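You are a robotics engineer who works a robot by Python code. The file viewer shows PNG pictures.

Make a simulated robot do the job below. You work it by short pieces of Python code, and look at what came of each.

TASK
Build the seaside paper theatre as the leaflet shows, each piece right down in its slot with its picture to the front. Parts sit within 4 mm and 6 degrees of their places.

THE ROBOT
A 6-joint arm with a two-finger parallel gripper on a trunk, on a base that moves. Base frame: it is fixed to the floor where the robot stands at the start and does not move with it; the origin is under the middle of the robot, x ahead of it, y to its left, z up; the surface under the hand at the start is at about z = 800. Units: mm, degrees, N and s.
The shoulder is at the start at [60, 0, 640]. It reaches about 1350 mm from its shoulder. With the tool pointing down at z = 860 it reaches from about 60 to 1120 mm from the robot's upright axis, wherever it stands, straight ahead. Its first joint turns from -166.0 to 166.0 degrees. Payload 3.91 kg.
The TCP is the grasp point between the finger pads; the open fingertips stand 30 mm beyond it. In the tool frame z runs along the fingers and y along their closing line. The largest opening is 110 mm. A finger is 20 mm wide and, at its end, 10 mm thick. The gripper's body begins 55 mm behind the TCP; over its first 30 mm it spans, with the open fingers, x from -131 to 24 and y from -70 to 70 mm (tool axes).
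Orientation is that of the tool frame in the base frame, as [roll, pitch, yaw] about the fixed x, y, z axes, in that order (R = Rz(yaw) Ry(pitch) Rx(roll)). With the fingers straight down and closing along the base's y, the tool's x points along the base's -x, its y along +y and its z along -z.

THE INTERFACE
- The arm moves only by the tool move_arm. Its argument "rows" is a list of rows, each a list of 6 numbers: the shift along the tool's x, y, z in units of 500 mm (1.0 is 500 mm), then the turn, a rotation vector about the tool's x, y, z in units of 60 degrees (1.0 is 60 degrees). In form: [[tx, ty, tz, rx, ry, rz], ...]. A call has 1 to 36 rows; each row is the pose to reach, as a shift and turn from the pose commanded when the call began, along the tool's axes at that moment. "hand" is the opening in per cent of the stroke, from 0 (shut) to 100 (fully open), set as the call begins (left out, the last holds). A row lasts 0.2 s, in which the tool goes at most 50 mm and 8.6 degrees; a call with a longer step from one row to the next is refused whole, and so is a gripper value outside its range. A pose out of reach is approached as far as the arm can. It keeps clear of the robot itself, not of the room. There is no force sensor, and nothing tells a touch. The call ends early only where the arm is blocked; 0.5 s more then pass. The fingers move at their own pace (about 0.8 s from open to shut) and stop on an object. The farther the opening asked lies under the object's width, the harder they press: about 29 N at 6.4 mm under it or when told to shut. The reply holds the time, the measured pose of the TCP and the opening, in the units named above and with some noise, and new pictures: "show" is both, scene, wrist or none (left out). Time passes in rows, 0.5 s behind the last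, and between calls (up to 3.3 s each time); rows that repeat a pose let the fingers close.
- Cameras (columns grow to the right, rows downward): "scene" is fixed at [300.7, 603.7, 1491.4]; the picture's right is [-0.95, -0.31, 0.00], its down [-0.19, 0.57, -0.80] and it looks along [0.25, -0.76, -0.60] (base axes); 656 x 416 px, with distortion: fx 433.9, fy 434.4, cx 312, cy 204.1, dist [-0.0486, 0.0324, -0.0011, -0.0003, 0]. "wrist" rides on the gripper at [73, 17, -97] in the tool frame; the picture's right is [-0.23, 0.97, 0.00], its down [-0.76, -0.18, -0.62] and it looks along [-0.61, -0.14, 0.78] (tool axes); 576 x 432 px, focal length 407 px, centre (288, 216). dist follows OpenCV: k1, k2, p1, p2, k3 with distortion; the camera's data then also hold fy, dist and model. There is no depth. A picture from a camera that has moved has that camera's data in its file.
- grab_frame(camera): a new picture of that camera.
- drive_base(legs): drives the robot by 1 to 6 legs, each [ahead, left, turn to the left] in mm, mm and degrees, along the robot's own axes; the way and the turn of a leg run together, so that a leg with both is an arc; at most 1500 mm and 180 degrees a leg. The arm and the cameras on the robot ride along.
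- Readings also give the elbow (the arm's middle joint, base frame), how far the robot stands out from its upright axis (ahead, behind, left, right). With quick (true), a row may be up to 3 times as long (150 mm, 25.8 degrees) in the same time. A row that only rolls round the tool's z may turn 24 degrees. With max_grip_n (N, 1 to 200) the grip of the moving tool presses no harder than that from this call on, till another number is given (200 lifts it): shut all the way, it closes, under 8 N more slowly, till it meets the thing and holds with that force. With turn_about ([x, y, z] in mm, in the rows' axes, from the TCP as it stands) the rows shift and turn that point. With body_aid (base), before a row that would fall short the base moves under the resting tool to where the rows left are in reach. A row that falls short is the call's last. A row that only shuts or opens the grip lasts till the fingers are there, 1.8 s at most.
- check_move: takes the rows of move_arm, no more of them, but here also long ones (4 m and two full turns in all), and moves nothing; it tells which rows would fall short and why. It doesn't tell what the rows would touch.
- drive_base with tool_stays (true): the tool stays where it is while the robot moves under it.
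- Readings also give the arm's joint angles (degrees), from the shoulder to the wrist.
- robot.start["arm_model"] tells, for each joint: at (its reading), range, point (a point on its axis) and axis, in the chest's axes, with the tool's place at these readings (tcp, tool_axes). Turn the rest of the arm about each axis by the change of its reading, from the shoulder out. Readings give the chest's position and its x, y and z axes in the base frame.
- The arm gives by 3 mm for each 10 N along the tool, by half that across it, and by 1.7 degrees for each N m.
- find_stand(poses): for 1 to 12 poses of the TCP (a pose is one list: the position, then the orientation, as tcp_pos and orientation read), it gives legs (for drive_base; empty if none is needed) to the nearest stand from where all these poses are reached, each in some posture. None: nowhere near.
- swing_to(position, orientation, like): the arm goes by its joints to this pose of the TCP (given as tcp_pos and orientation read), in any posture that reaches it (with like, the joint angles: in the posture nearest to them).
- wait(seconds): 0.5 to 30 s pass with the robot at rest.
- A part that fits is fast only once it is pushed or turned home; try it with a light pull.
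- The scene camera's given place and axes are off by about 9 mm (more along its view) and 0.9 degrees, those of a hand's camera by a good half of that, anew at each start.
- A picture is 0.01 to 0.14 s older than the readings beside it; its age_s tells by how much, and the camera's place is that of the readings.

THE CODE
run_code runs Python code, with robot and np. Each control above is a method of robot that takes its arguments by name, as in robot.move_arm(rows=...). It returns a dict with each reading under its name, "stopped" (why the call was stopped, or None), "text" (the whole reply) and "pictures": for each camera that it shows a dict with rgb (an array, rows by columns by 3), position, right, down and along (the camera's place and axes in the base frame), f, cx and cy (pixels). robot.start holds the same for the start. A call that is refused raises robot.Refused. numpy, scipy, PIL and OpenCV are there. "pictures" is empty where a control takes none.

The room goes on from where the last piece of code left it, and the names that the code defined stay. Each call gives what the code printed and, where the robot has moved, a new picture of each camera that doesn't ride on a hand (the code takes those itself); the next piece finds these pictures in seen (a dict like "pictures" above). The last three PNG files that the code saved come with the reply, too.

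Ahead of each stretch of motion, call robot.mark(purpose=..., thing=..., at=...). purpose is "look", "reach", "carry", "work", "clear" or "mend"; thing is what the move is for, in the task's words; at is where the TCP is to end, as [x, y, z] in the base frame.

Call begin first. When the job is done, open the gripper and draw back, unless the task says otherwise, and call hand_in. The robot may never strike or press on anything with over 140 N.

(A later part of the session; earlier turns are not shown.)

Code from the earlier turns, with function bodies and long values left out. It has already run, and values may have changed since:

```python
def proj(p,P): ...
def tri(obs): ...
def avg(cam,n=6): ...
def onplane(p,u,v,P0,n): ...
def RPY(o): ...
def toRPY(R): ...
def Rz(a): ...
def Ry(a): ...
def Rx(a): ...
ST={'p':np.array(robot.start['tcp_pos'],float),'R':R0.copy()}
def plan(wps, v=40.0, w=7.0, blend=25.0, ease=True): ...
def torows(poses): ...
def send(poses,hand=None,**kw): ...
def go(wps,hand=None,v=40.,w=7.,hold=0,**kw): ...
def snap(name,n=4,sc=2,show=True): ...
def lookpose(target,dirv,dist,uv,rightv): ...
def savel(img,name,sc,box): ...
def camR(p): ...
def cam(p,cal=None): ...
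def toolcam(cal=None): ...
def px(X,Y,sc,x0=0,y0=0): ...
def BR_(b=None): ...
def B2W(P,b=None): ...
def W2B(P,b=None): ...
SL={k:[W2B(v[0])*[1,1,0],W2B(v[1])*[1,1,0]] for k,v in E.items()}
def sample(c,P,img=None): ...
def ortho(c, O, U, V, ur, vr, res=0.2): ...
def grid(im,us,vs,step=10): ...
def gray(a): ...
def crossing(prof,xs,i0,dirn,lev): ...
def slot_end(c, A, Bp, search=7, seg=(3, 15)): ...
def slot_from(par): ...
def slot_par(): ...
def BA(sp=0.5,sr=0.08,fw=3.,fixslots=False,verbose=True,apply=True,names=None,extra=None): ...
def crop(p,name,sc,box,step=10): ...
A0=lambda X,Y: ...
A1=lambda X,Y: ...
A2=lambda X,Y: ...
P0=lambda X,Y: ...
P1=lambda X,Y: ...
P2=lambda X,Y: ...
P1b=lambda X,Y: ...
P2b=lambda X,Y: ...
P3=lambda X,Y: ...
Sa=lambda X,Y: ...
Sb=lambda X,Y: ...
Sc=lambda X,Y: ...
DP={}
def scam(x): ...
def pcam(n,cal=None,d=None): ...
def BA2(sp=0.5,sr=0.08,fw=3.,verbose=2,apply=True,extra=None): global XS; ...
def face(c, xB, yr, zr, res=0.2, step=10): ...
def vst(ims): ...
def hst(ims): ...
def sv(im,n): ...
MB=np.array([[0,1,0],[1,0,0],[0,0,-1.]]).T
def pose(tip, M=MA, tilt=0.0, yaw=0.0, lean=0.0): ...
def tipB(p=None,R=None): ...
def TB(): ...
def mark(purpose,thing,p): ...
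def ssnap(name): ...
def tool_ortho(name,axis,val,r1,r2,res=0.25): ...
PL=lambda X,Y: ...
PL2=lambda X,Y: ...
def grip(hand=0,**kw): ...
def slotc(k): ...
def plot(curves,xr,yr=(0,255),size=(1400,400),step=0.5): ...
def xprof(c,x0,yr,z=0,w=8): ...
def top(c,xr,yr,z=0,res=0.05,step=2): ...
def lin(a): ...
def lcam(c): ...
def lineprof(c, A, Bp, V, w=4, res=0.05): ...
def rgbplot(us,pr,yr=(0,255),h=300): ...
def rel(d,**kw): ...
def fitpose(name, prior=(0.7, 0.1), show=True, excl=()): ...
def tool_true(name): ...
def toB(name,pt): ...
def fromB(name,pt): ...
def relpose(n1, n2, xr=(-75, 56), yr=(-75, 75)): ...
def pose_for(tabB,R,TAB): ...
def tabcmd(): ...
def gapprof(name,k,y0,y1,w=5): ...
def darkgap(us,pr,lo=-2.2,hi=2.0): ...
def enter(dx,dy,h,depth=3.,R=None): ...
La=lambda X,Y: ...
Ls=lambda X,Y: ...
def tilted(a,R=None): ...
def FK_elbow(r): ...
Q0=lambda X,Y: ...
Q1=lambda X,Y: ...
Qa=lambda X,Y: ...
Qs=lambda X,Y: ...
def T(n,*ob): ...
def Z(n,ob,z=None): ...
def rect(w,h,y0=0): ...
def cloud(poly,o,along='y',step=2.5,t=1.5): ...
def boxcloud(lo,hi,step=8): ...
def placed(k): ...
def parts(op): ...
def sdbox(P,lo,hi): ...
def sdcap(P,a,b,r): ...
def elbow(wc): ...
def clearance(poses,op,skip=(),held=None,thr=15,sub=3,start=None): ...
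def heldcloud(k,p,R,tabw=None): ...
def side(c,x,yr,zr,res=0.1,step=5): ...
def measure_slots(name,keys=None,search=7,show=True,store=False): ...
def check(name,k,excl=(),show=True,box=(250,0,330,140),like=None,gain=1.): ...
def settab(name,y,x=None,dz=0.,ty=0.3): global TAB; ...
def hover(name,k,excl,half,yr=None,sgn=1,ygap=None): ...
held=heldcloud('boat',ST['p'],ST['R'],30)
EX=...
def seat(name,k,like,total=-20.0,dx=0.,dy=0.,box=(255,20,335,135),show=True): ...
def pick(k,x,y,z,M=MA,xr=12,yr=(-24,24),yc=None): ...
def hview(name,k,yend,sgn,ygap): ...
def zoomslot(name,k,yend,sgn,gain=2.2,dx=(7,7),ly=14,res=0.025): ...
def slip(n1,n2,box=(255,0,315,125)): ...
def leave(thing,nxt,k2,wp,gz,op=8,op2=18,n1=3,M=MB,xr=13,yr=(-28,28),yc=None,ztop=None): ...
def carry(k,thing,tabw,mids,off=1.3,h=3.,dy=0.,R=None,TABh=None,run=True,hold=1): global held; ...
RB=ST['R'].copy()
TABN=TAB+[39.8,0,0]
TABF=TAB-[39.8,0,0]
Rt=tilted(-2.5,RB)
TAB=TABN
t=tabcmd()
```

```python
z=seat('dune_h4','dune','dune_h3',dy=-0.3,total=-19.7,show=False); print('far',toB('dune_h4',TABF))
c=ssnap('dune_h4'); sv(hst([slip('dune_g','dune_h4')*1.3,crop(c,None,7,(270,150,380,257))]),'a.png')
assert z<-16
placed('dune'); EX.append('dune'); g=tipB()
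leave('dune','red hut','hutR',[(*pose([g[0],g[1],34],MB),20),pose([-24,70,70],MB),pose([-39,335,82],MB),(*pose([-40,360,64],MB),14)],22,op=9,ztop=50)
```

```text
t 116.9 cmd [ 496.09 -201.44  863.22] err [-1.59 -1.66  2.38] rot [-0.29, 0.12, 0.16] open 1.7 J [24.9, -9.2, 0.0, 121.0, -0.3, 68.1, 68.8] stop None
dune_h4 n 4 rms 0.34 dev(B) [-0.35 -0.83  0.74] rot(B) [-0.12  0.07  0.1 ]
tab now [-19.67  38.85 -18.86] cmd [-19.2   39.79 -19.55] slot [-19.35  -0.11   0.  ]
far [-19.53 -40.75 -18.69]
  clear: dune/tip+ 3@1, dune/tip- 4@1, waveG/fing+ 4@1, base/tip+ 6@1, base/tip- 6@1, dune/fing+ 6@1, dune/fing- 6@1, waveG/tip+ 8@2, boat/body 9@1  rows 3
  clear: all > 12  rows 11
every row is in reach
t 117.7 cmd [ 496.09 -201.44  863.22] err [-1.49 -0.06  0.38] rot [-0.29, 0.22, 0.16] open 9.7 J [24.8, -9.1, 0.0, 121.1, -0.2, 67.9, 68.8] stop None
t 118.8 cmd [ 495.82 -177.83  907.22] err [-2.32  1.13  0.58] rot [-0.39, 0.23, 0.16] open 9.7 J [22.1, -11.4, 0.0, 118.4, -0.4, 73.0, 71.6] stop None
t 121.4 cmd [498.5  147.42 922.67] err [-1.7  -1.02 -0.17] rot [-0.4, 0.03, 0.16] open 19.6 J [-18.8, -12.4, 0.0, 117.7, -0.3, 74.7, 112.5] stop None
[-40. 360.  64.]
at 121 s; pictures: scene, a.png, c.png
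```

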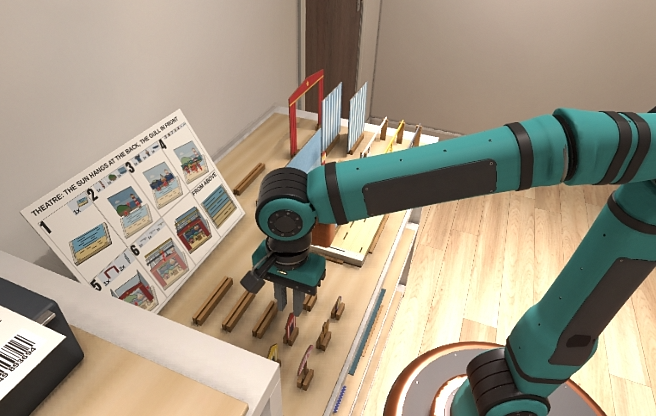

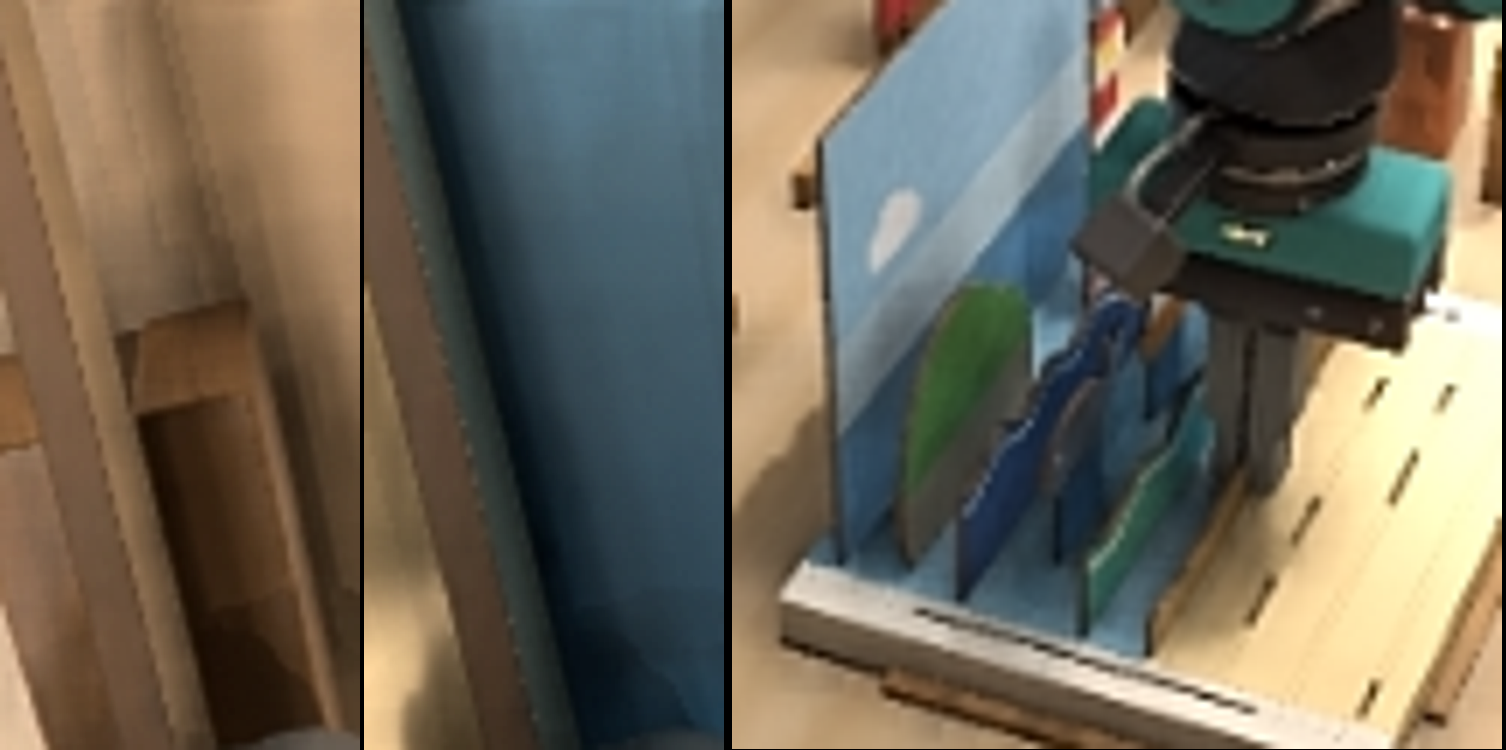

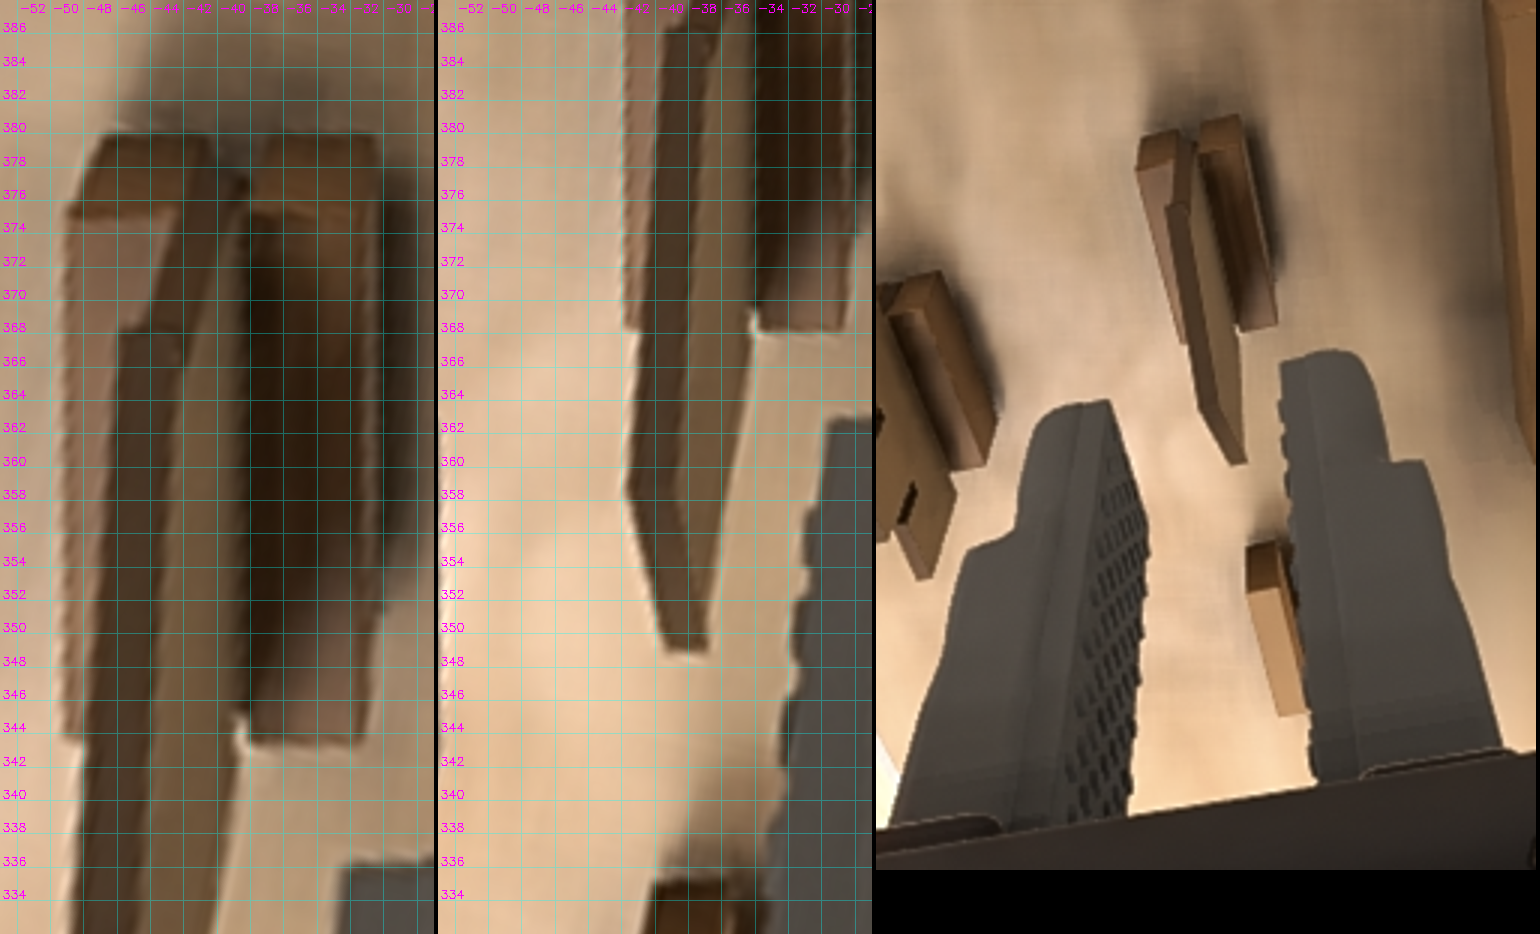

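```python
pick('hutR',-40.3,359,23,MB,yc=360)
```

```text
clear: all > 12  rows 4
t 122.7 cmd [498.13 146.44 881.67] err [-4.73  1.16 -0.07] rot [-0.3, 0.02, 0.16] open 19.6 J [-18.8, -11.5, 0.0, 121.3, -0.2, 70.1, 112.5] stop None
t 123.3 cmd [498.13 146.44 881.67] err [-4.63  1.16 -0.07] rot [-0.3, 0.02, 0.16] open 1.9 J [-18.9, -11.5, 0.0, 121.3, -0.2, 70.1, 112.5] stop None
[-40.3 359.   23. ]
at 123 s; pictures: scene, c.png
```

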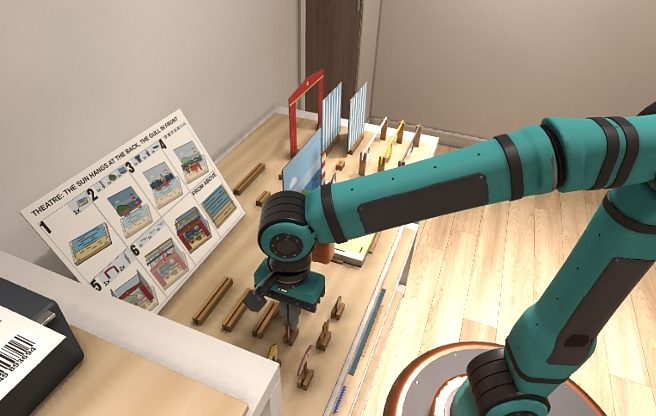

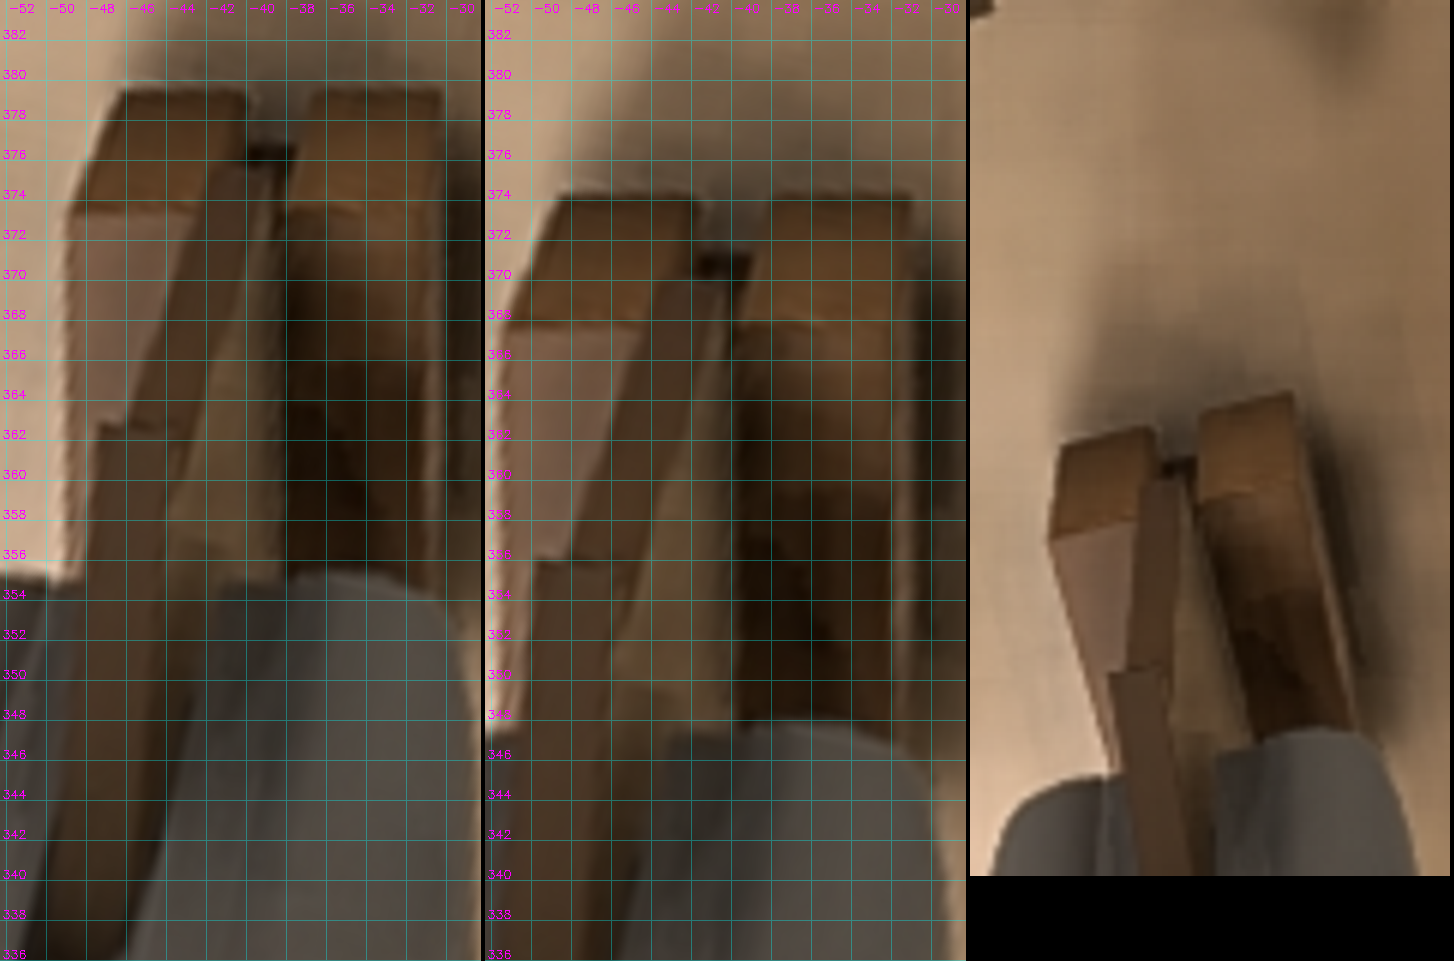

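```python
settab('hutR_g',358.3,dz=0.8); RB=ST['R'].copy(); TABC=TAB.copy(); TABN=TAB+[13.4,0,0]
carry('hutR','red hut',27,[(-41,340,18),(-44,85,16,40)],off=-1.0)
TAB=TABN
check('hutR_h','hutR',EX,show=False)
hview('hutR_h','hutR',SL['hutR'][1][1],-1,(62,74))
```

```text
TAB [-0.7   0.3  73.59]
  clear: base/held 2@14  rows 14
t 126.3 cmd [ 474.55 -145.02  905.26] err [-3.55  0.12  1.74] rot [-0.3, 0.02, 0.16] open 1.9 J [19.4, -14.5, 0.0, 121.1, -0.2, 73.3, 74.3] stop None
hutR_h n 2 rms 0.02 dev(B) [-1.27  0.13  1.19] rot(B) [-0.    0.02 -0.  ]
tab now [-45.69  79.44   4.19] cmd [-44.39  79.32   3.  ] slot [-43.39  65.92   0.  ]
camera [-27.87 141.85 184.2 ]
gap [-1.53  0.16] -> offset -1.15 pose offset -2.29
predicted corner on z=0: 77.98964905297966 slot end 79.60473624235863
at 126 s; pictures: scene, c.png
```

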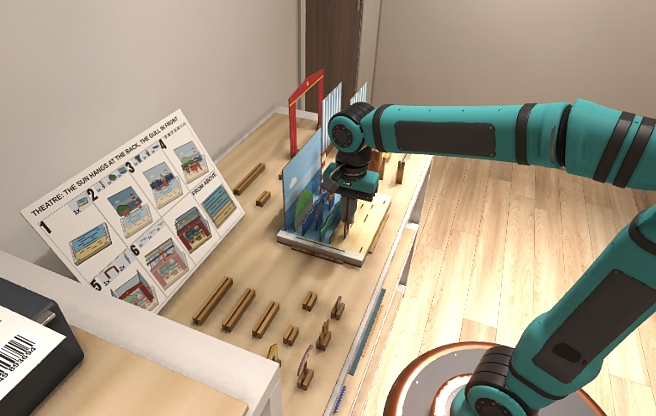

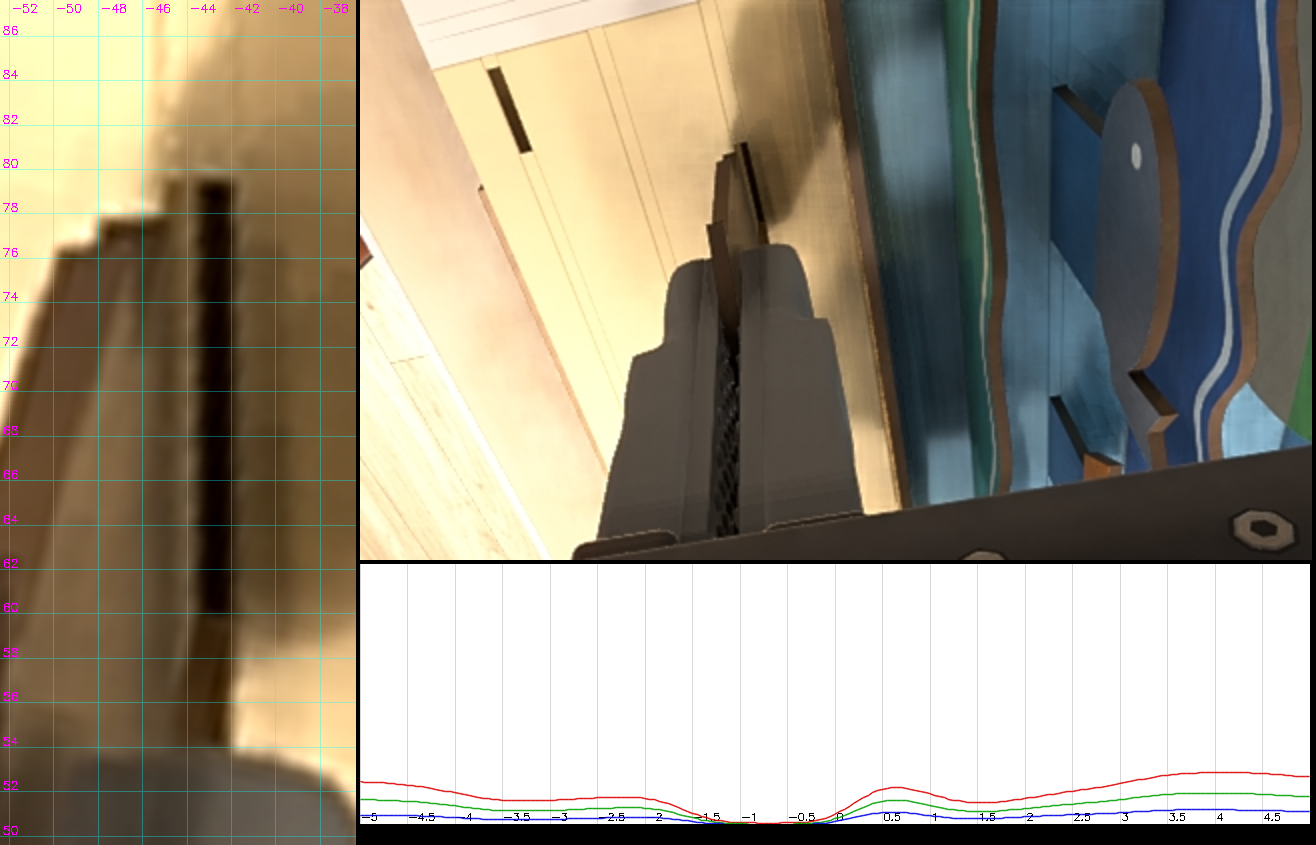

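```python
def fine(name,k,like,dx,dy,dz,yend,sgn=-1,gain=1.6,prev=True):
    t=tabcmd(); R=ST['R']
    send([pose_for(t+[dx*0.7,dy*0.7,dz*0.5],R,TAB),pose_for(t+[dx,dy,dz],R,TAB)])
    check(name,k,EX,like=like,show=False)
    sv(hst([zoomslot(n,k,yend,sgn,dx=(6,5),gain=gain) for n in (like,name)]),'c.png')
fine('hutR_h2','hutR','hutR_h',2.2,0.1,-2.5,79.6)
```

```text
t 127.1 cmd [ 476.75 -145.07  902.76] err [-3.85  0.37  2.04] rot [-0.3, 0.02, 0.16] open 1.9 J [19.3, -14.2, 0.0, 121.2, -0.2, 73.0, 74.4] stop None
hutR_h2 n 2 rms 0.02 dev(B) [-1.11  0.27  1.24] rot(B) [ 0.    0.02 -0.  ]
tab now [-43.33  79.69   1.74] cmd [-42.19  79.42   0.5 ] slot [-43.39  65.92   0.  ]
at 127 s; pictures: scene, c.png
```

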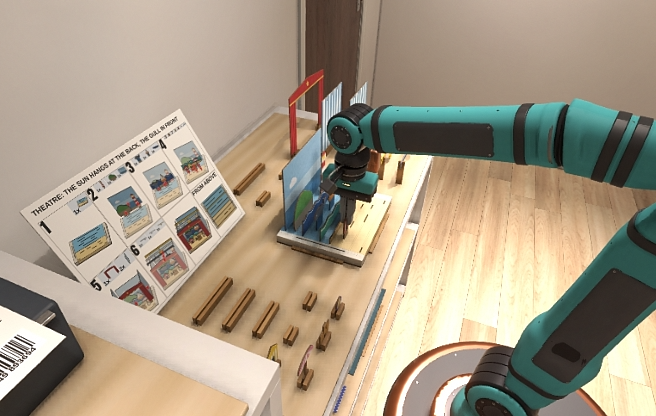

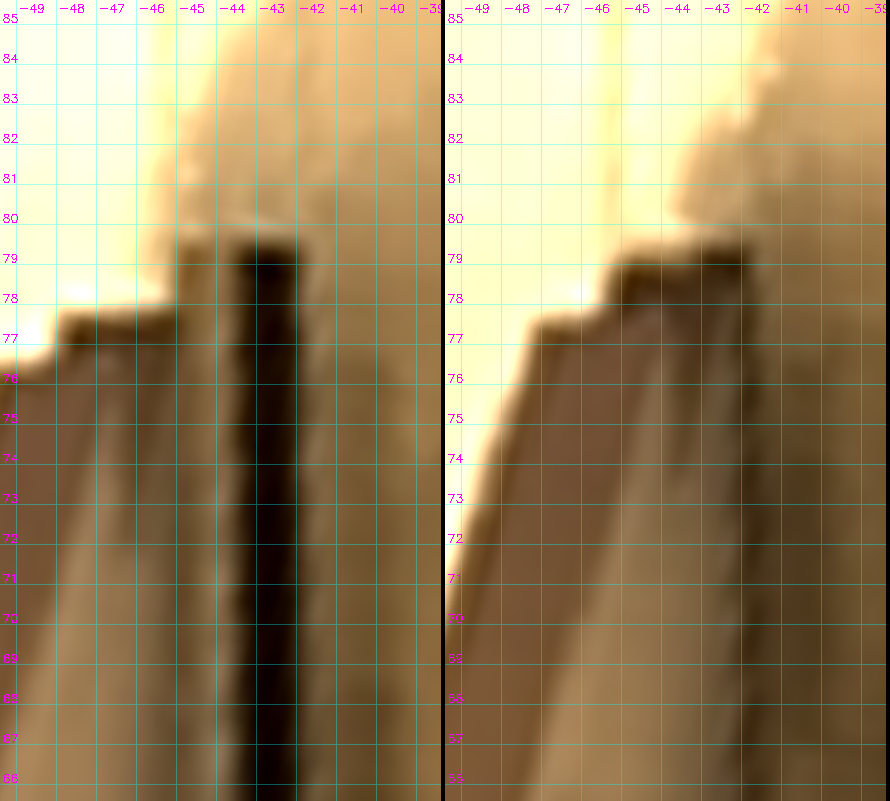

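```python
enter(0.05,-0.2,1.7,depth=3.2)
check('hutR_h3','hutR',EX,like='hutR_h2',show=False)
sv(hst([zoomslot(n,'hutR',79.6,-1,dx=(6,5),gain=1.6) for n in ('hutR_h2','hutR_h3')]),'c.png')
```

```text
t 128.4 cmd [ 476.79 -145.27  897.86] err [-3.49  0.07  1.04] rot [-0.3, 0.02, 0.16] open 1.9 J [19.3, -14.1, 0.0, 121.6, -0.2, 72.3, 74.4] stop None
hutR_h3 n 2 rms 0.01 dev(B) [-1.33 -0.15  0.03] rot(B) [-0.    0.01 -0.  ]
tab now [-43.49  79.06  -4.37] cmd [-42.14  79.22  -4.4 ] slot [-43.39  65.92   0.  ]
at 128 s; pictures: scene, c.png
```

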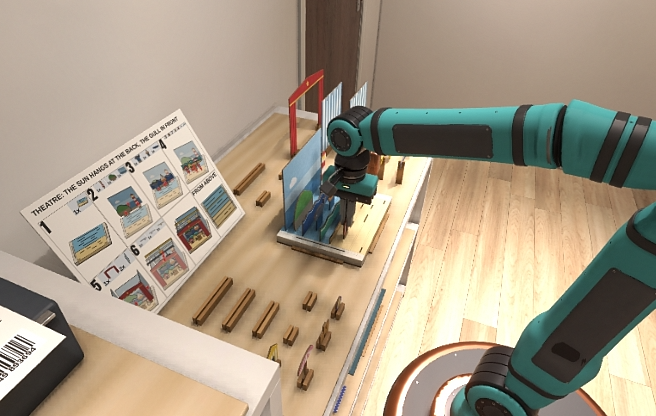

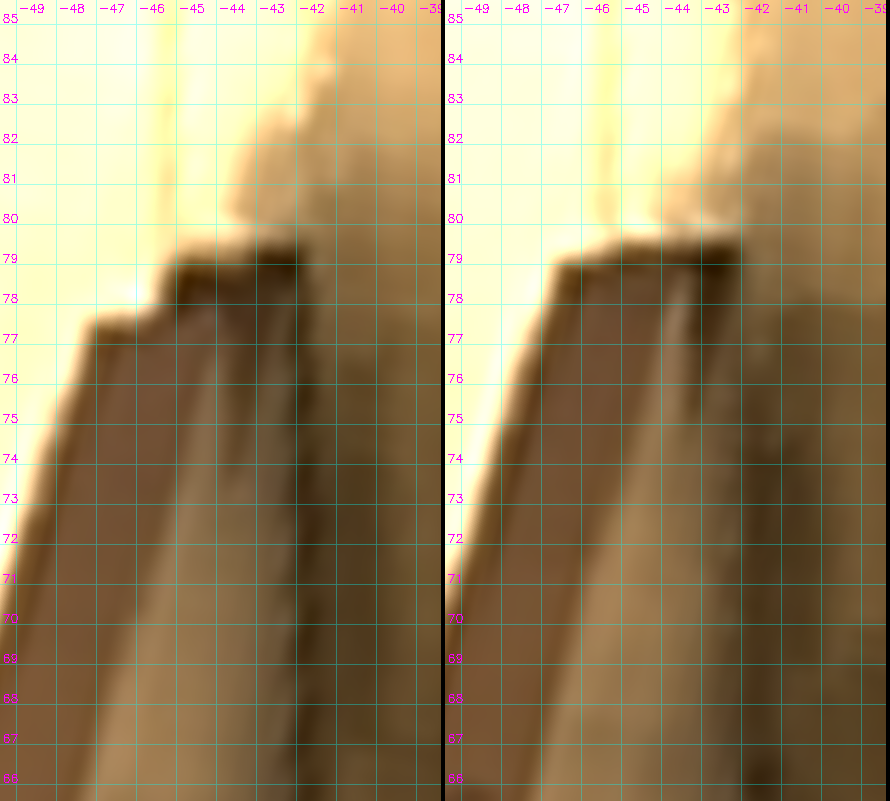

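```python
def seat2(name,k,like,gname,dx=0.,dy=0.,total=-20.3):
    t=tabcmd(); rel([dx,dy,total-t[2]],v=7)
    try: check(name,k,EX,like=like,show=False); z=toB(name,TAB)[2]
    except Exception as e: print('no fit',e); z=None
    c=ssnap(name); sv(hst([slip(gname,name,(255,20,325,145))*1.3,crop(c,None,7,(280,150,390,257))]),'a.png')
    ez=ST['r']['tcp_pos'][2]-ST['p'][2]; print('z',z,'reading err z',round(ez,2)); return z,ez
z,ez=seat2('hutR_h4','hutR','hutR_h3','hutR_g')
assert ez<6
placed('hutR'); EX.append('hutR'); g=tipB()
leave('red hut','yellow hut','hutY',[(*pose([g[0],g[1],64],MB),25),pose([-42,130,84],MB),pose([-40,410,82],MB),(*pose([-39.5,434,64],MB),14)],23,op=10,ztop=50)
```

```text
t 129.5 cmd [ 476.79 -145.27  881.96] err [-3.49  0.47  4.04] rot [-0.17, 0.41, 0.16] open 1.9 J [19.2, -13.6, 0.0, 122.7, -0.3, 71.1, 74.5] stop None
hutR_h4 n 2 rms 0.02 dev(B) [-1.08 -0.14  2.65] rot(B) [-0.    0.02  0.  ]
tab now [-43.26  79.08 -17.65] cmd [-42.14  79.22 -20.3 ] slot [-43.39  65.92   0.  ]
z -17.654350628268272 reading err z 4.04
  clear: hutR/tip- 3@1, hutR/fing- 3@1, hutR/tip+ 5@1, hutR/fing+ 5@1, dune/tip+ 6@1  rows 3
  clear: all > 12  rows 11
every row is in reach
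t 130.3 cmd [ 476.79 -145.27  881.96] err [-2.99 -1.23  0.44] rot [0.09, -0.11, 0.06] open 11.0 J [19.4, -13.6, 0.0, 123.0, 0.0, 70.4, 74.3] stop None
t 131.6 cmd [ 478.48 -122.06  930.01] err [-3.08  0.96  1.29] rot [-0.01, -0.1, 0.06] open 11.0 J [16.3, -15.3, 0.0, 119.2, -0.1, 76.0, 77.4] stop None
t 134.4 cmd [503.85 221.23 922.67] err [-2.65  2.27 -0.67] rot [-0.2, 0.01, 0.16] open 20.0 J [-27.0, -9.0, 0.0, 114.7, -0.2, 74.3, 120.7] stop None
[-39.5 434.   64. ]
at 134 s; pictures: scene, a.png, c.png
```

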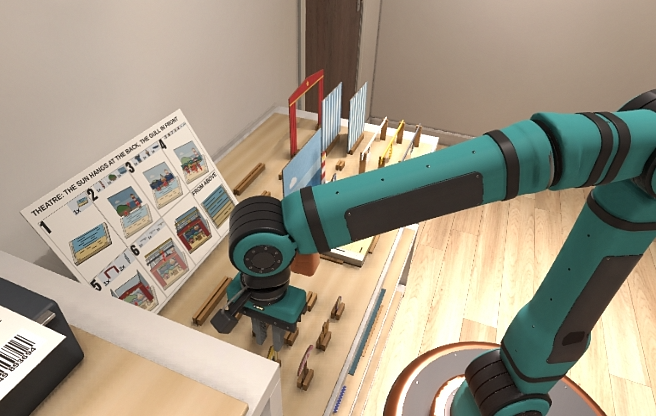

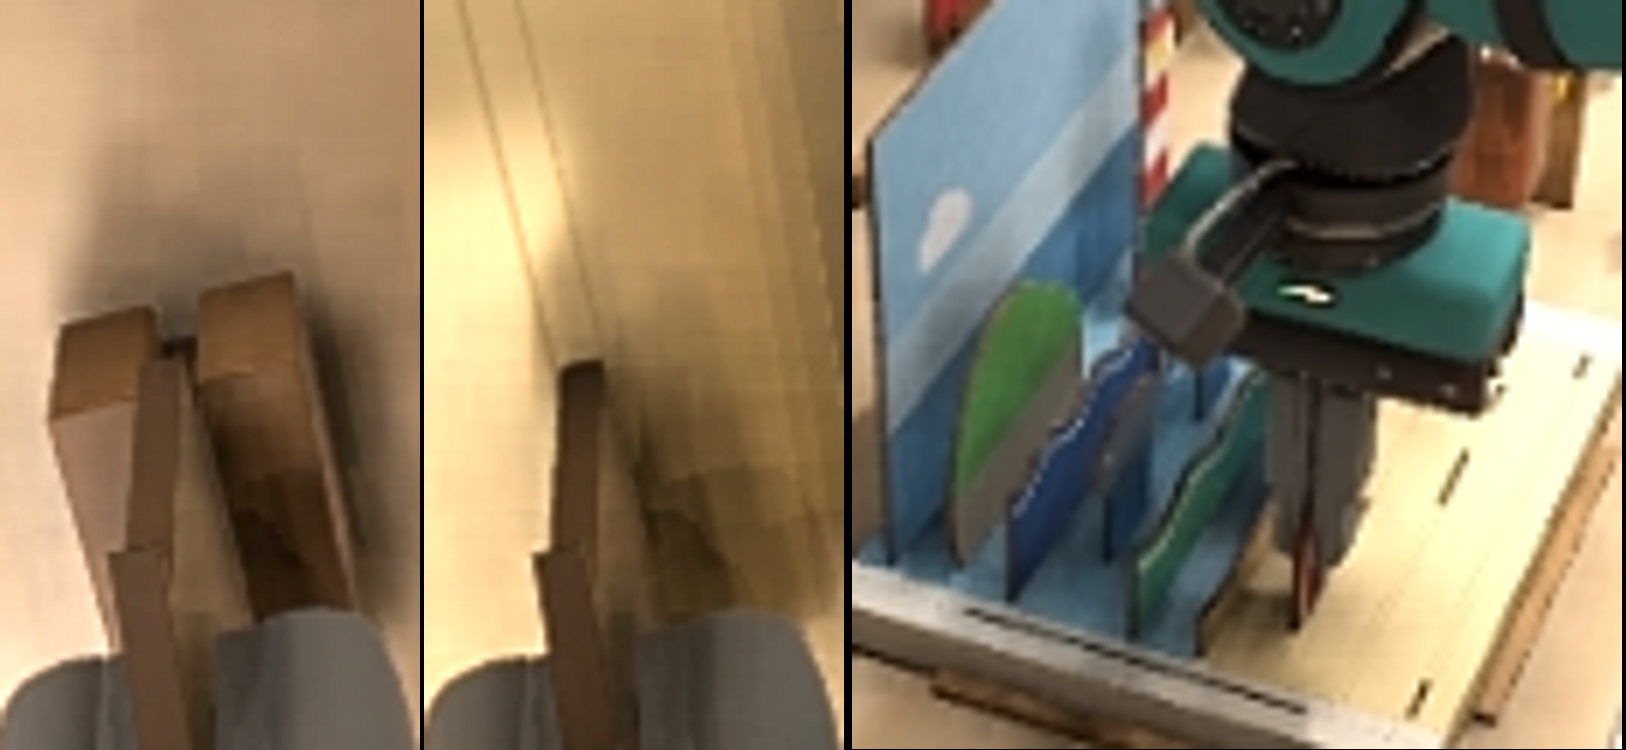

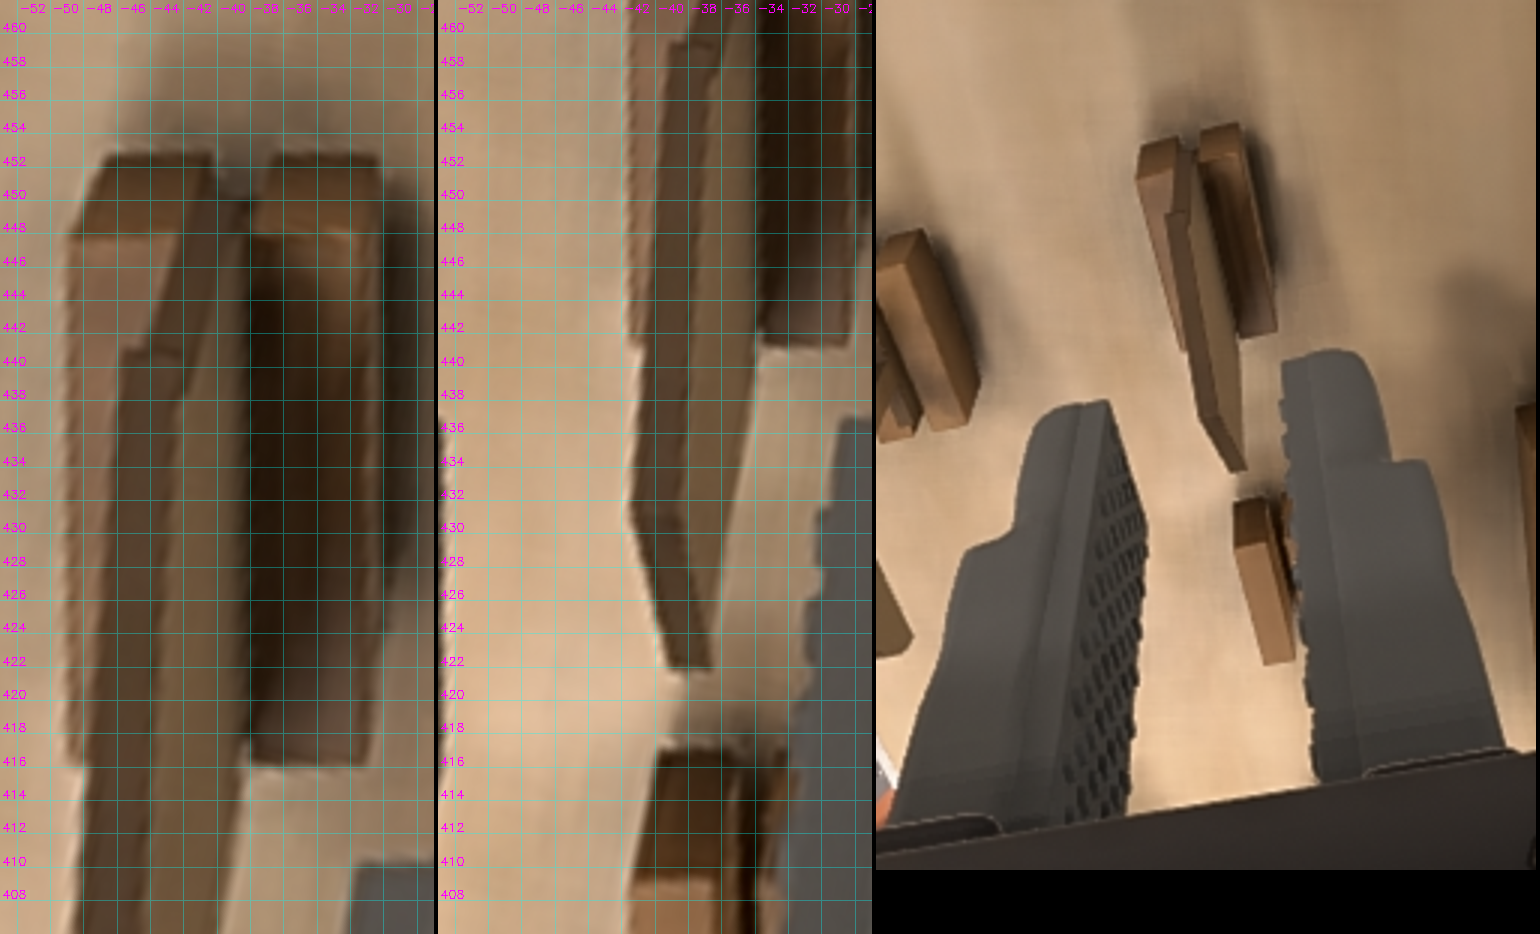

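```python
pick('hutY',-40.1,432.5,24,MB,yc=434)
```

```text
clear: all > 12  rows 4
t 135.6 cmd [503.16 219.77 882.67] err [-3.76  1.73 -0.17] rot [-0.1, 0.01, 0.16] open 20.0 J [-26.8, -8.3, 0.0, 118.3, -0.1, 69.8, 120.5] stop None
t 136.1 cmd [503.16 219.77 882.67] err [-3.76  1.83 -0.27] rot [-0.1, 0.01, 0.16] open 2.1 J [-26.8, -8.3, 0.0, 118.3, -0.1, 69.9, 120.5] stop None
[-40.1 432.5  24. ]
at 136 s; pictures: scene, c.png
```

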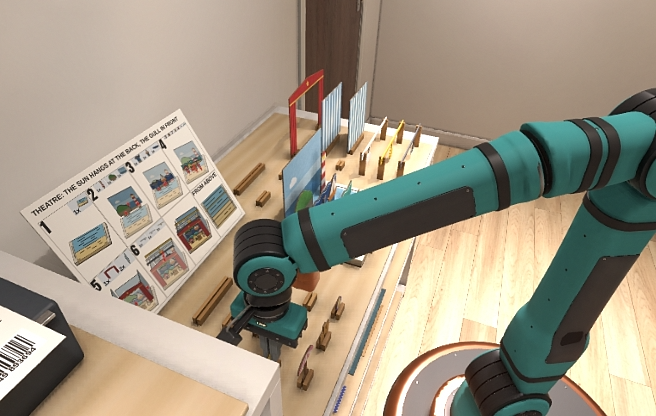

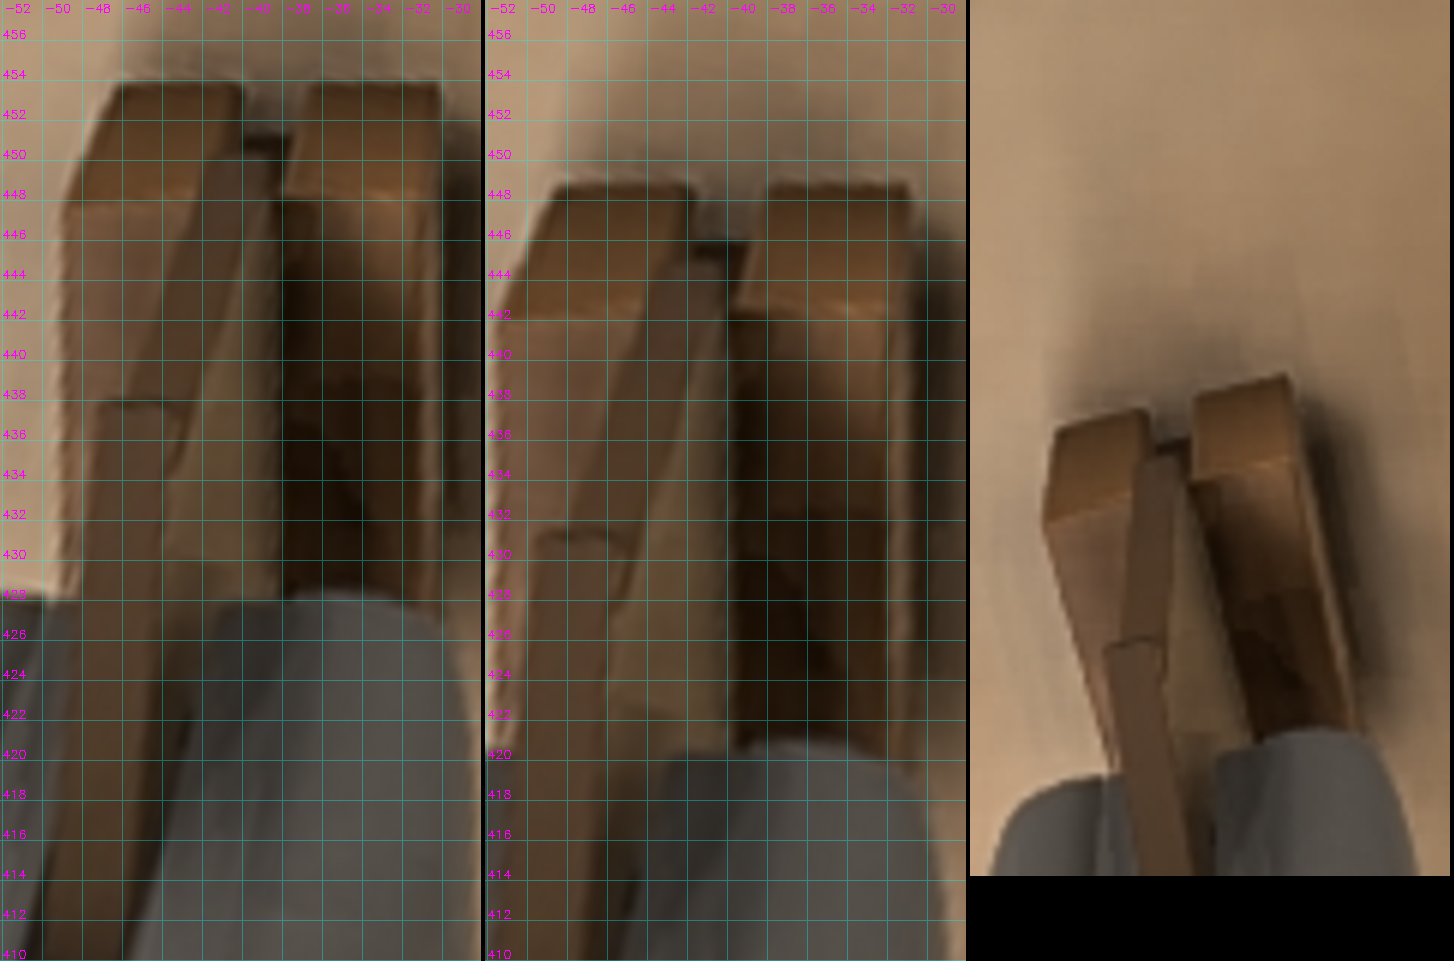

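```python
settab('hutY_g',432.8,dz=0.8); RB=ST['R'].copy(); TABC=TAB.copy(); TABN=TAB+[13.4,0,0]
carry('hutY','yellow hut',27,[(-45,410,18),(-62,200,20,40),(-74,100,18,40),(-72,30,16,32),(-60,18,13,18)],off=-0.5)
TAB=TABN
check('hutY_h','hutY',EX,show=False)
hview('hutY_h','hutY',SL['hutY'][1][1],-1,(16,28))
sv(zoomslot('hutY_h','hutY',33.5,-1,dx=(6,5),gain=1.6),'b.png')
```

```text
TAB [ 0.3   0.3  74.59]
  clear: base/held 2@18, hutR/held 4@18  rows 18
t 140.1 cmd [ 471.98 -192.04  906.26] err [-2.68  0.84  0.74] rot [-0.1, 0.01, 0.16] open 2.1 J [25.1, -12.8, 0.0, 119.7, -0.1, 73.0, 68.5] stop None
fit failed matmul: Input operand 1 has a mismatch in its core dimension 0, with gufunc signature (n?,k),(k,m?)->(n?,m?) (size 3 is different from 0)
Traceback (most recent call last):
  File "code89", line 5, in <module>
    check('hutY_h','hutY',EX,show=False)
    ~~~~~^^^^^^^^^^^^^^^^^^^^^^^^^^^^^^^
  File "code61", line 11, in check
    fitpose(name,excl=tuple(excl)+(k,),prior=(2,0.2))
    ~~~~~~~^^^^^^^^^^^^^^^^^^^^^^^^^^^^^^^^^^^^^^^^^^
  File "code25", line 10, in fitpose
    P=B2W(np.array([SL[o[1]][o[2]] for o in ob])); uv=np.array([o[3:5] for o in ob])
  File "code10", line 4, in B2W
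    def B2W(P,b=None): b=b or BASE; return np.array(P,float)@BR_(b).T+b['o']
                                           ~~~~~~~~~~~~~~~~~^~~~~~~~~
ValueError: matmul: Input operand 1 has a mismatch in its core dimension 0, with gufunc signature (n?,k),(k,m?)->(n?,m?) (size 3 is different from 0)
at 140 s; pictures: scene
```

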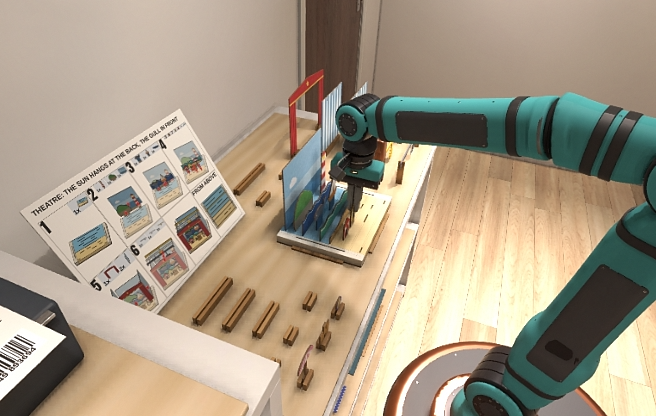

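```python
DP['hutY_h']=np.zeros(6)
print(toB('hutY_h',TAB))
hview('hutY_h','hutY',SL['hutY'][1][1],-1,(16,28))
sv(zoomslot('hutY_h','hutY',33.5,-1,dx=(6,5),gain=1.6),'b.png')
```

```text
[-43.88  33.23   3.  ]
camera [-26.13  94.64 184.02]
gap [-1.68 -0.69] -> offset -0.56 pose offset -0.5
predicted corner on z=0: 32.21463602323168 slot end 33.419524013099604
at 140 s; pictures: c.png, b.png
```

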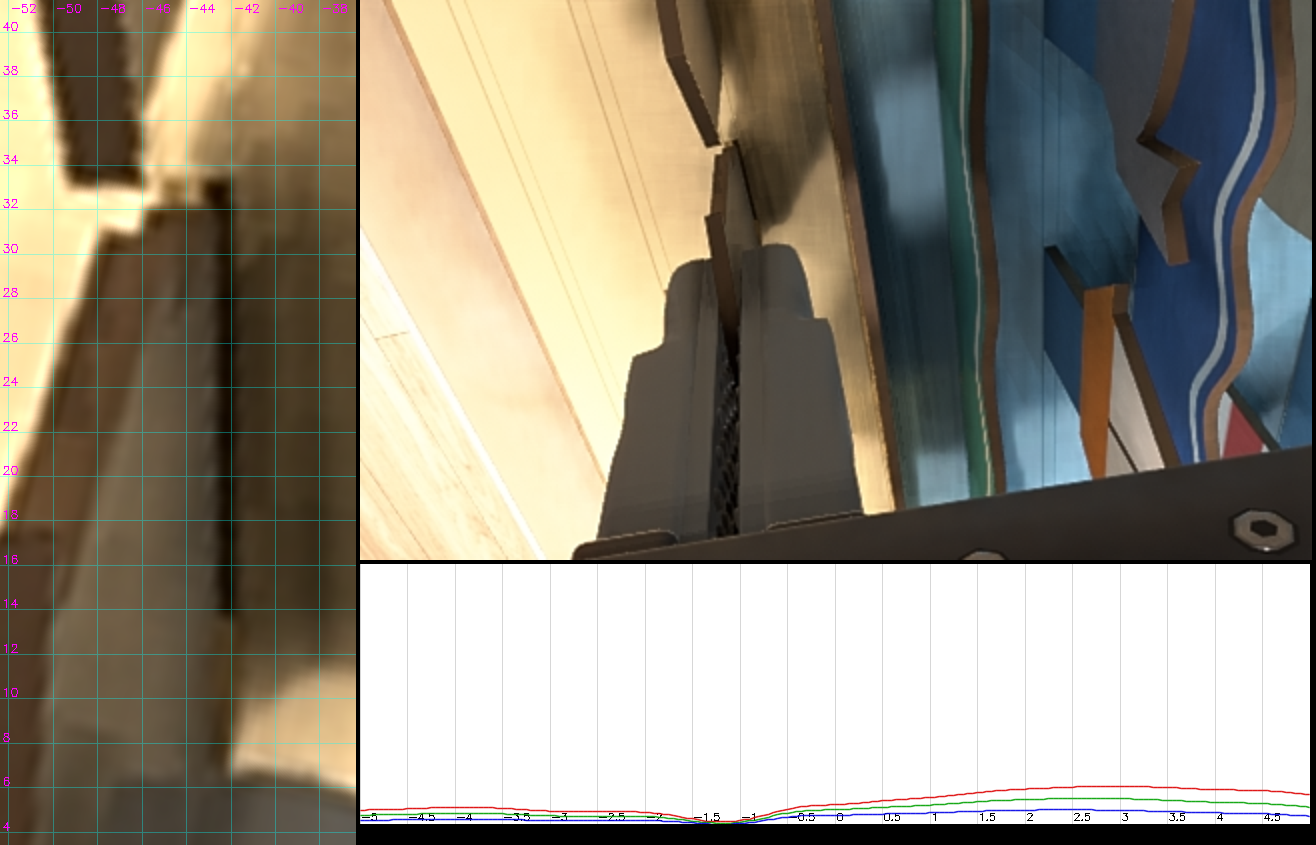

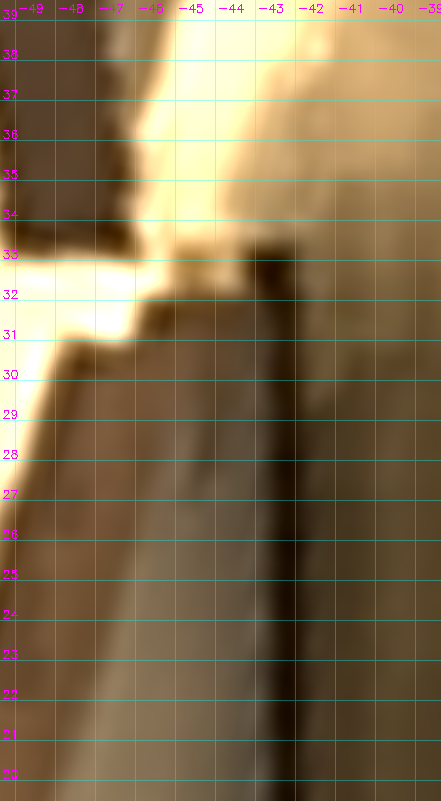

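```python
r=enter(0.55,0.0,3.0,depth=3.2)
snap('hutY_h2',n=5,show=False); DP['hutY_h2']=np.zeros(6)
sv(hst([zoomslot(n,'hutY',33.5,-1,dx=(6,5),gain=1.8) for n in ('hutY_h','hutY_h2')]),'c.png')
sv(slip('hutY_g','hutY_h2',(255,20,325,145))*1.3,'a.png')
```

```text
t 141.5 cmd [ 472.53 -192.08  900.06] err [-2.93 -0.72  0.24] rot [-0.21, -0.09, 0.16] open 2.1 J [25.1, -12.7, 0.0, 120.3, -0.1, 72.1, 68.6] stop None
at 142 s; pictures: scene, c.png, a.png
```

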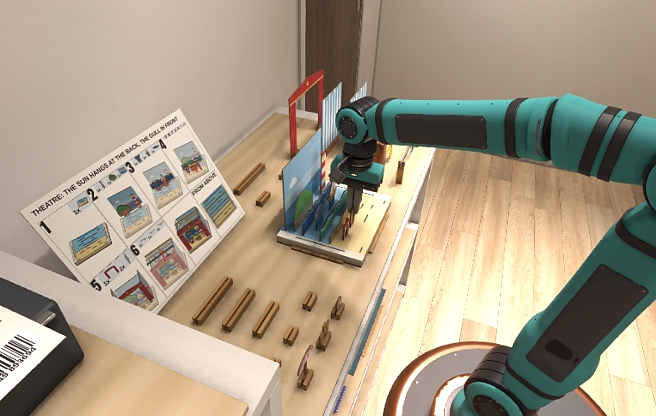

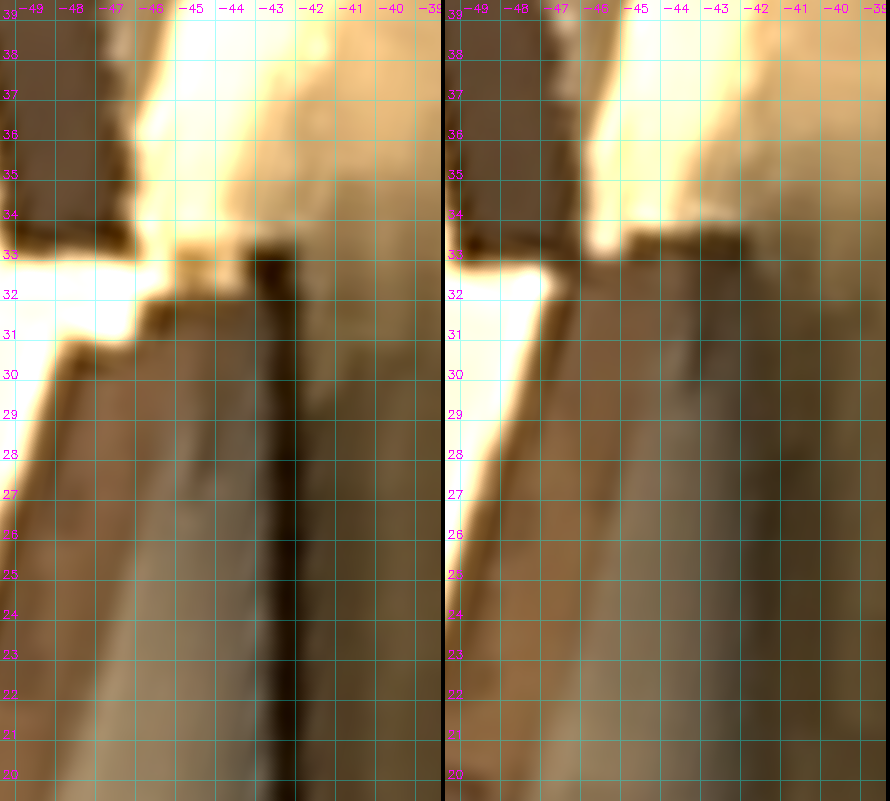

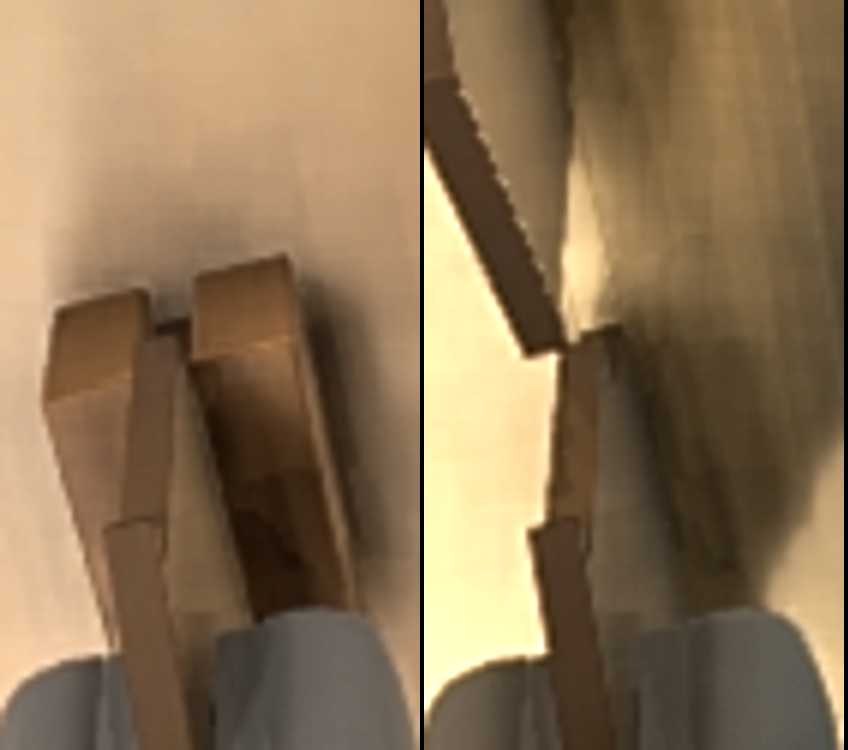

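```python
t=tabcmd(); rel([0,0,-20.3-t[2]],v=7)
snap('hutY_h3',n=5,show=False); DP['hutY_h3']=np.zeros(6); c=ssnap('hutY_h3')
sv(hst([slip('hutY_g','hutY_h3',(255,20,325,145))*1.3,crop(c,None,7,(280,150,390,257))]),'a.png')
print('ez',ST['r']['tcp_pos'][2]-ST['p'][2]); print(tipB())
```

```text
t 142.6 cmd [ 472.53 -192.08  882.96] err [-2.83 -0.82  2.74] rot [-0.2, 0.01, 0.16] open 2.1 J [25.0, -12.3, 0.0, 121.5, -0.2, 70.6, 68.7] stop None
ez 2.7359424618194907
[-43.63  19.53  24.29]
at 143 s; pictures: scene, a.png
```

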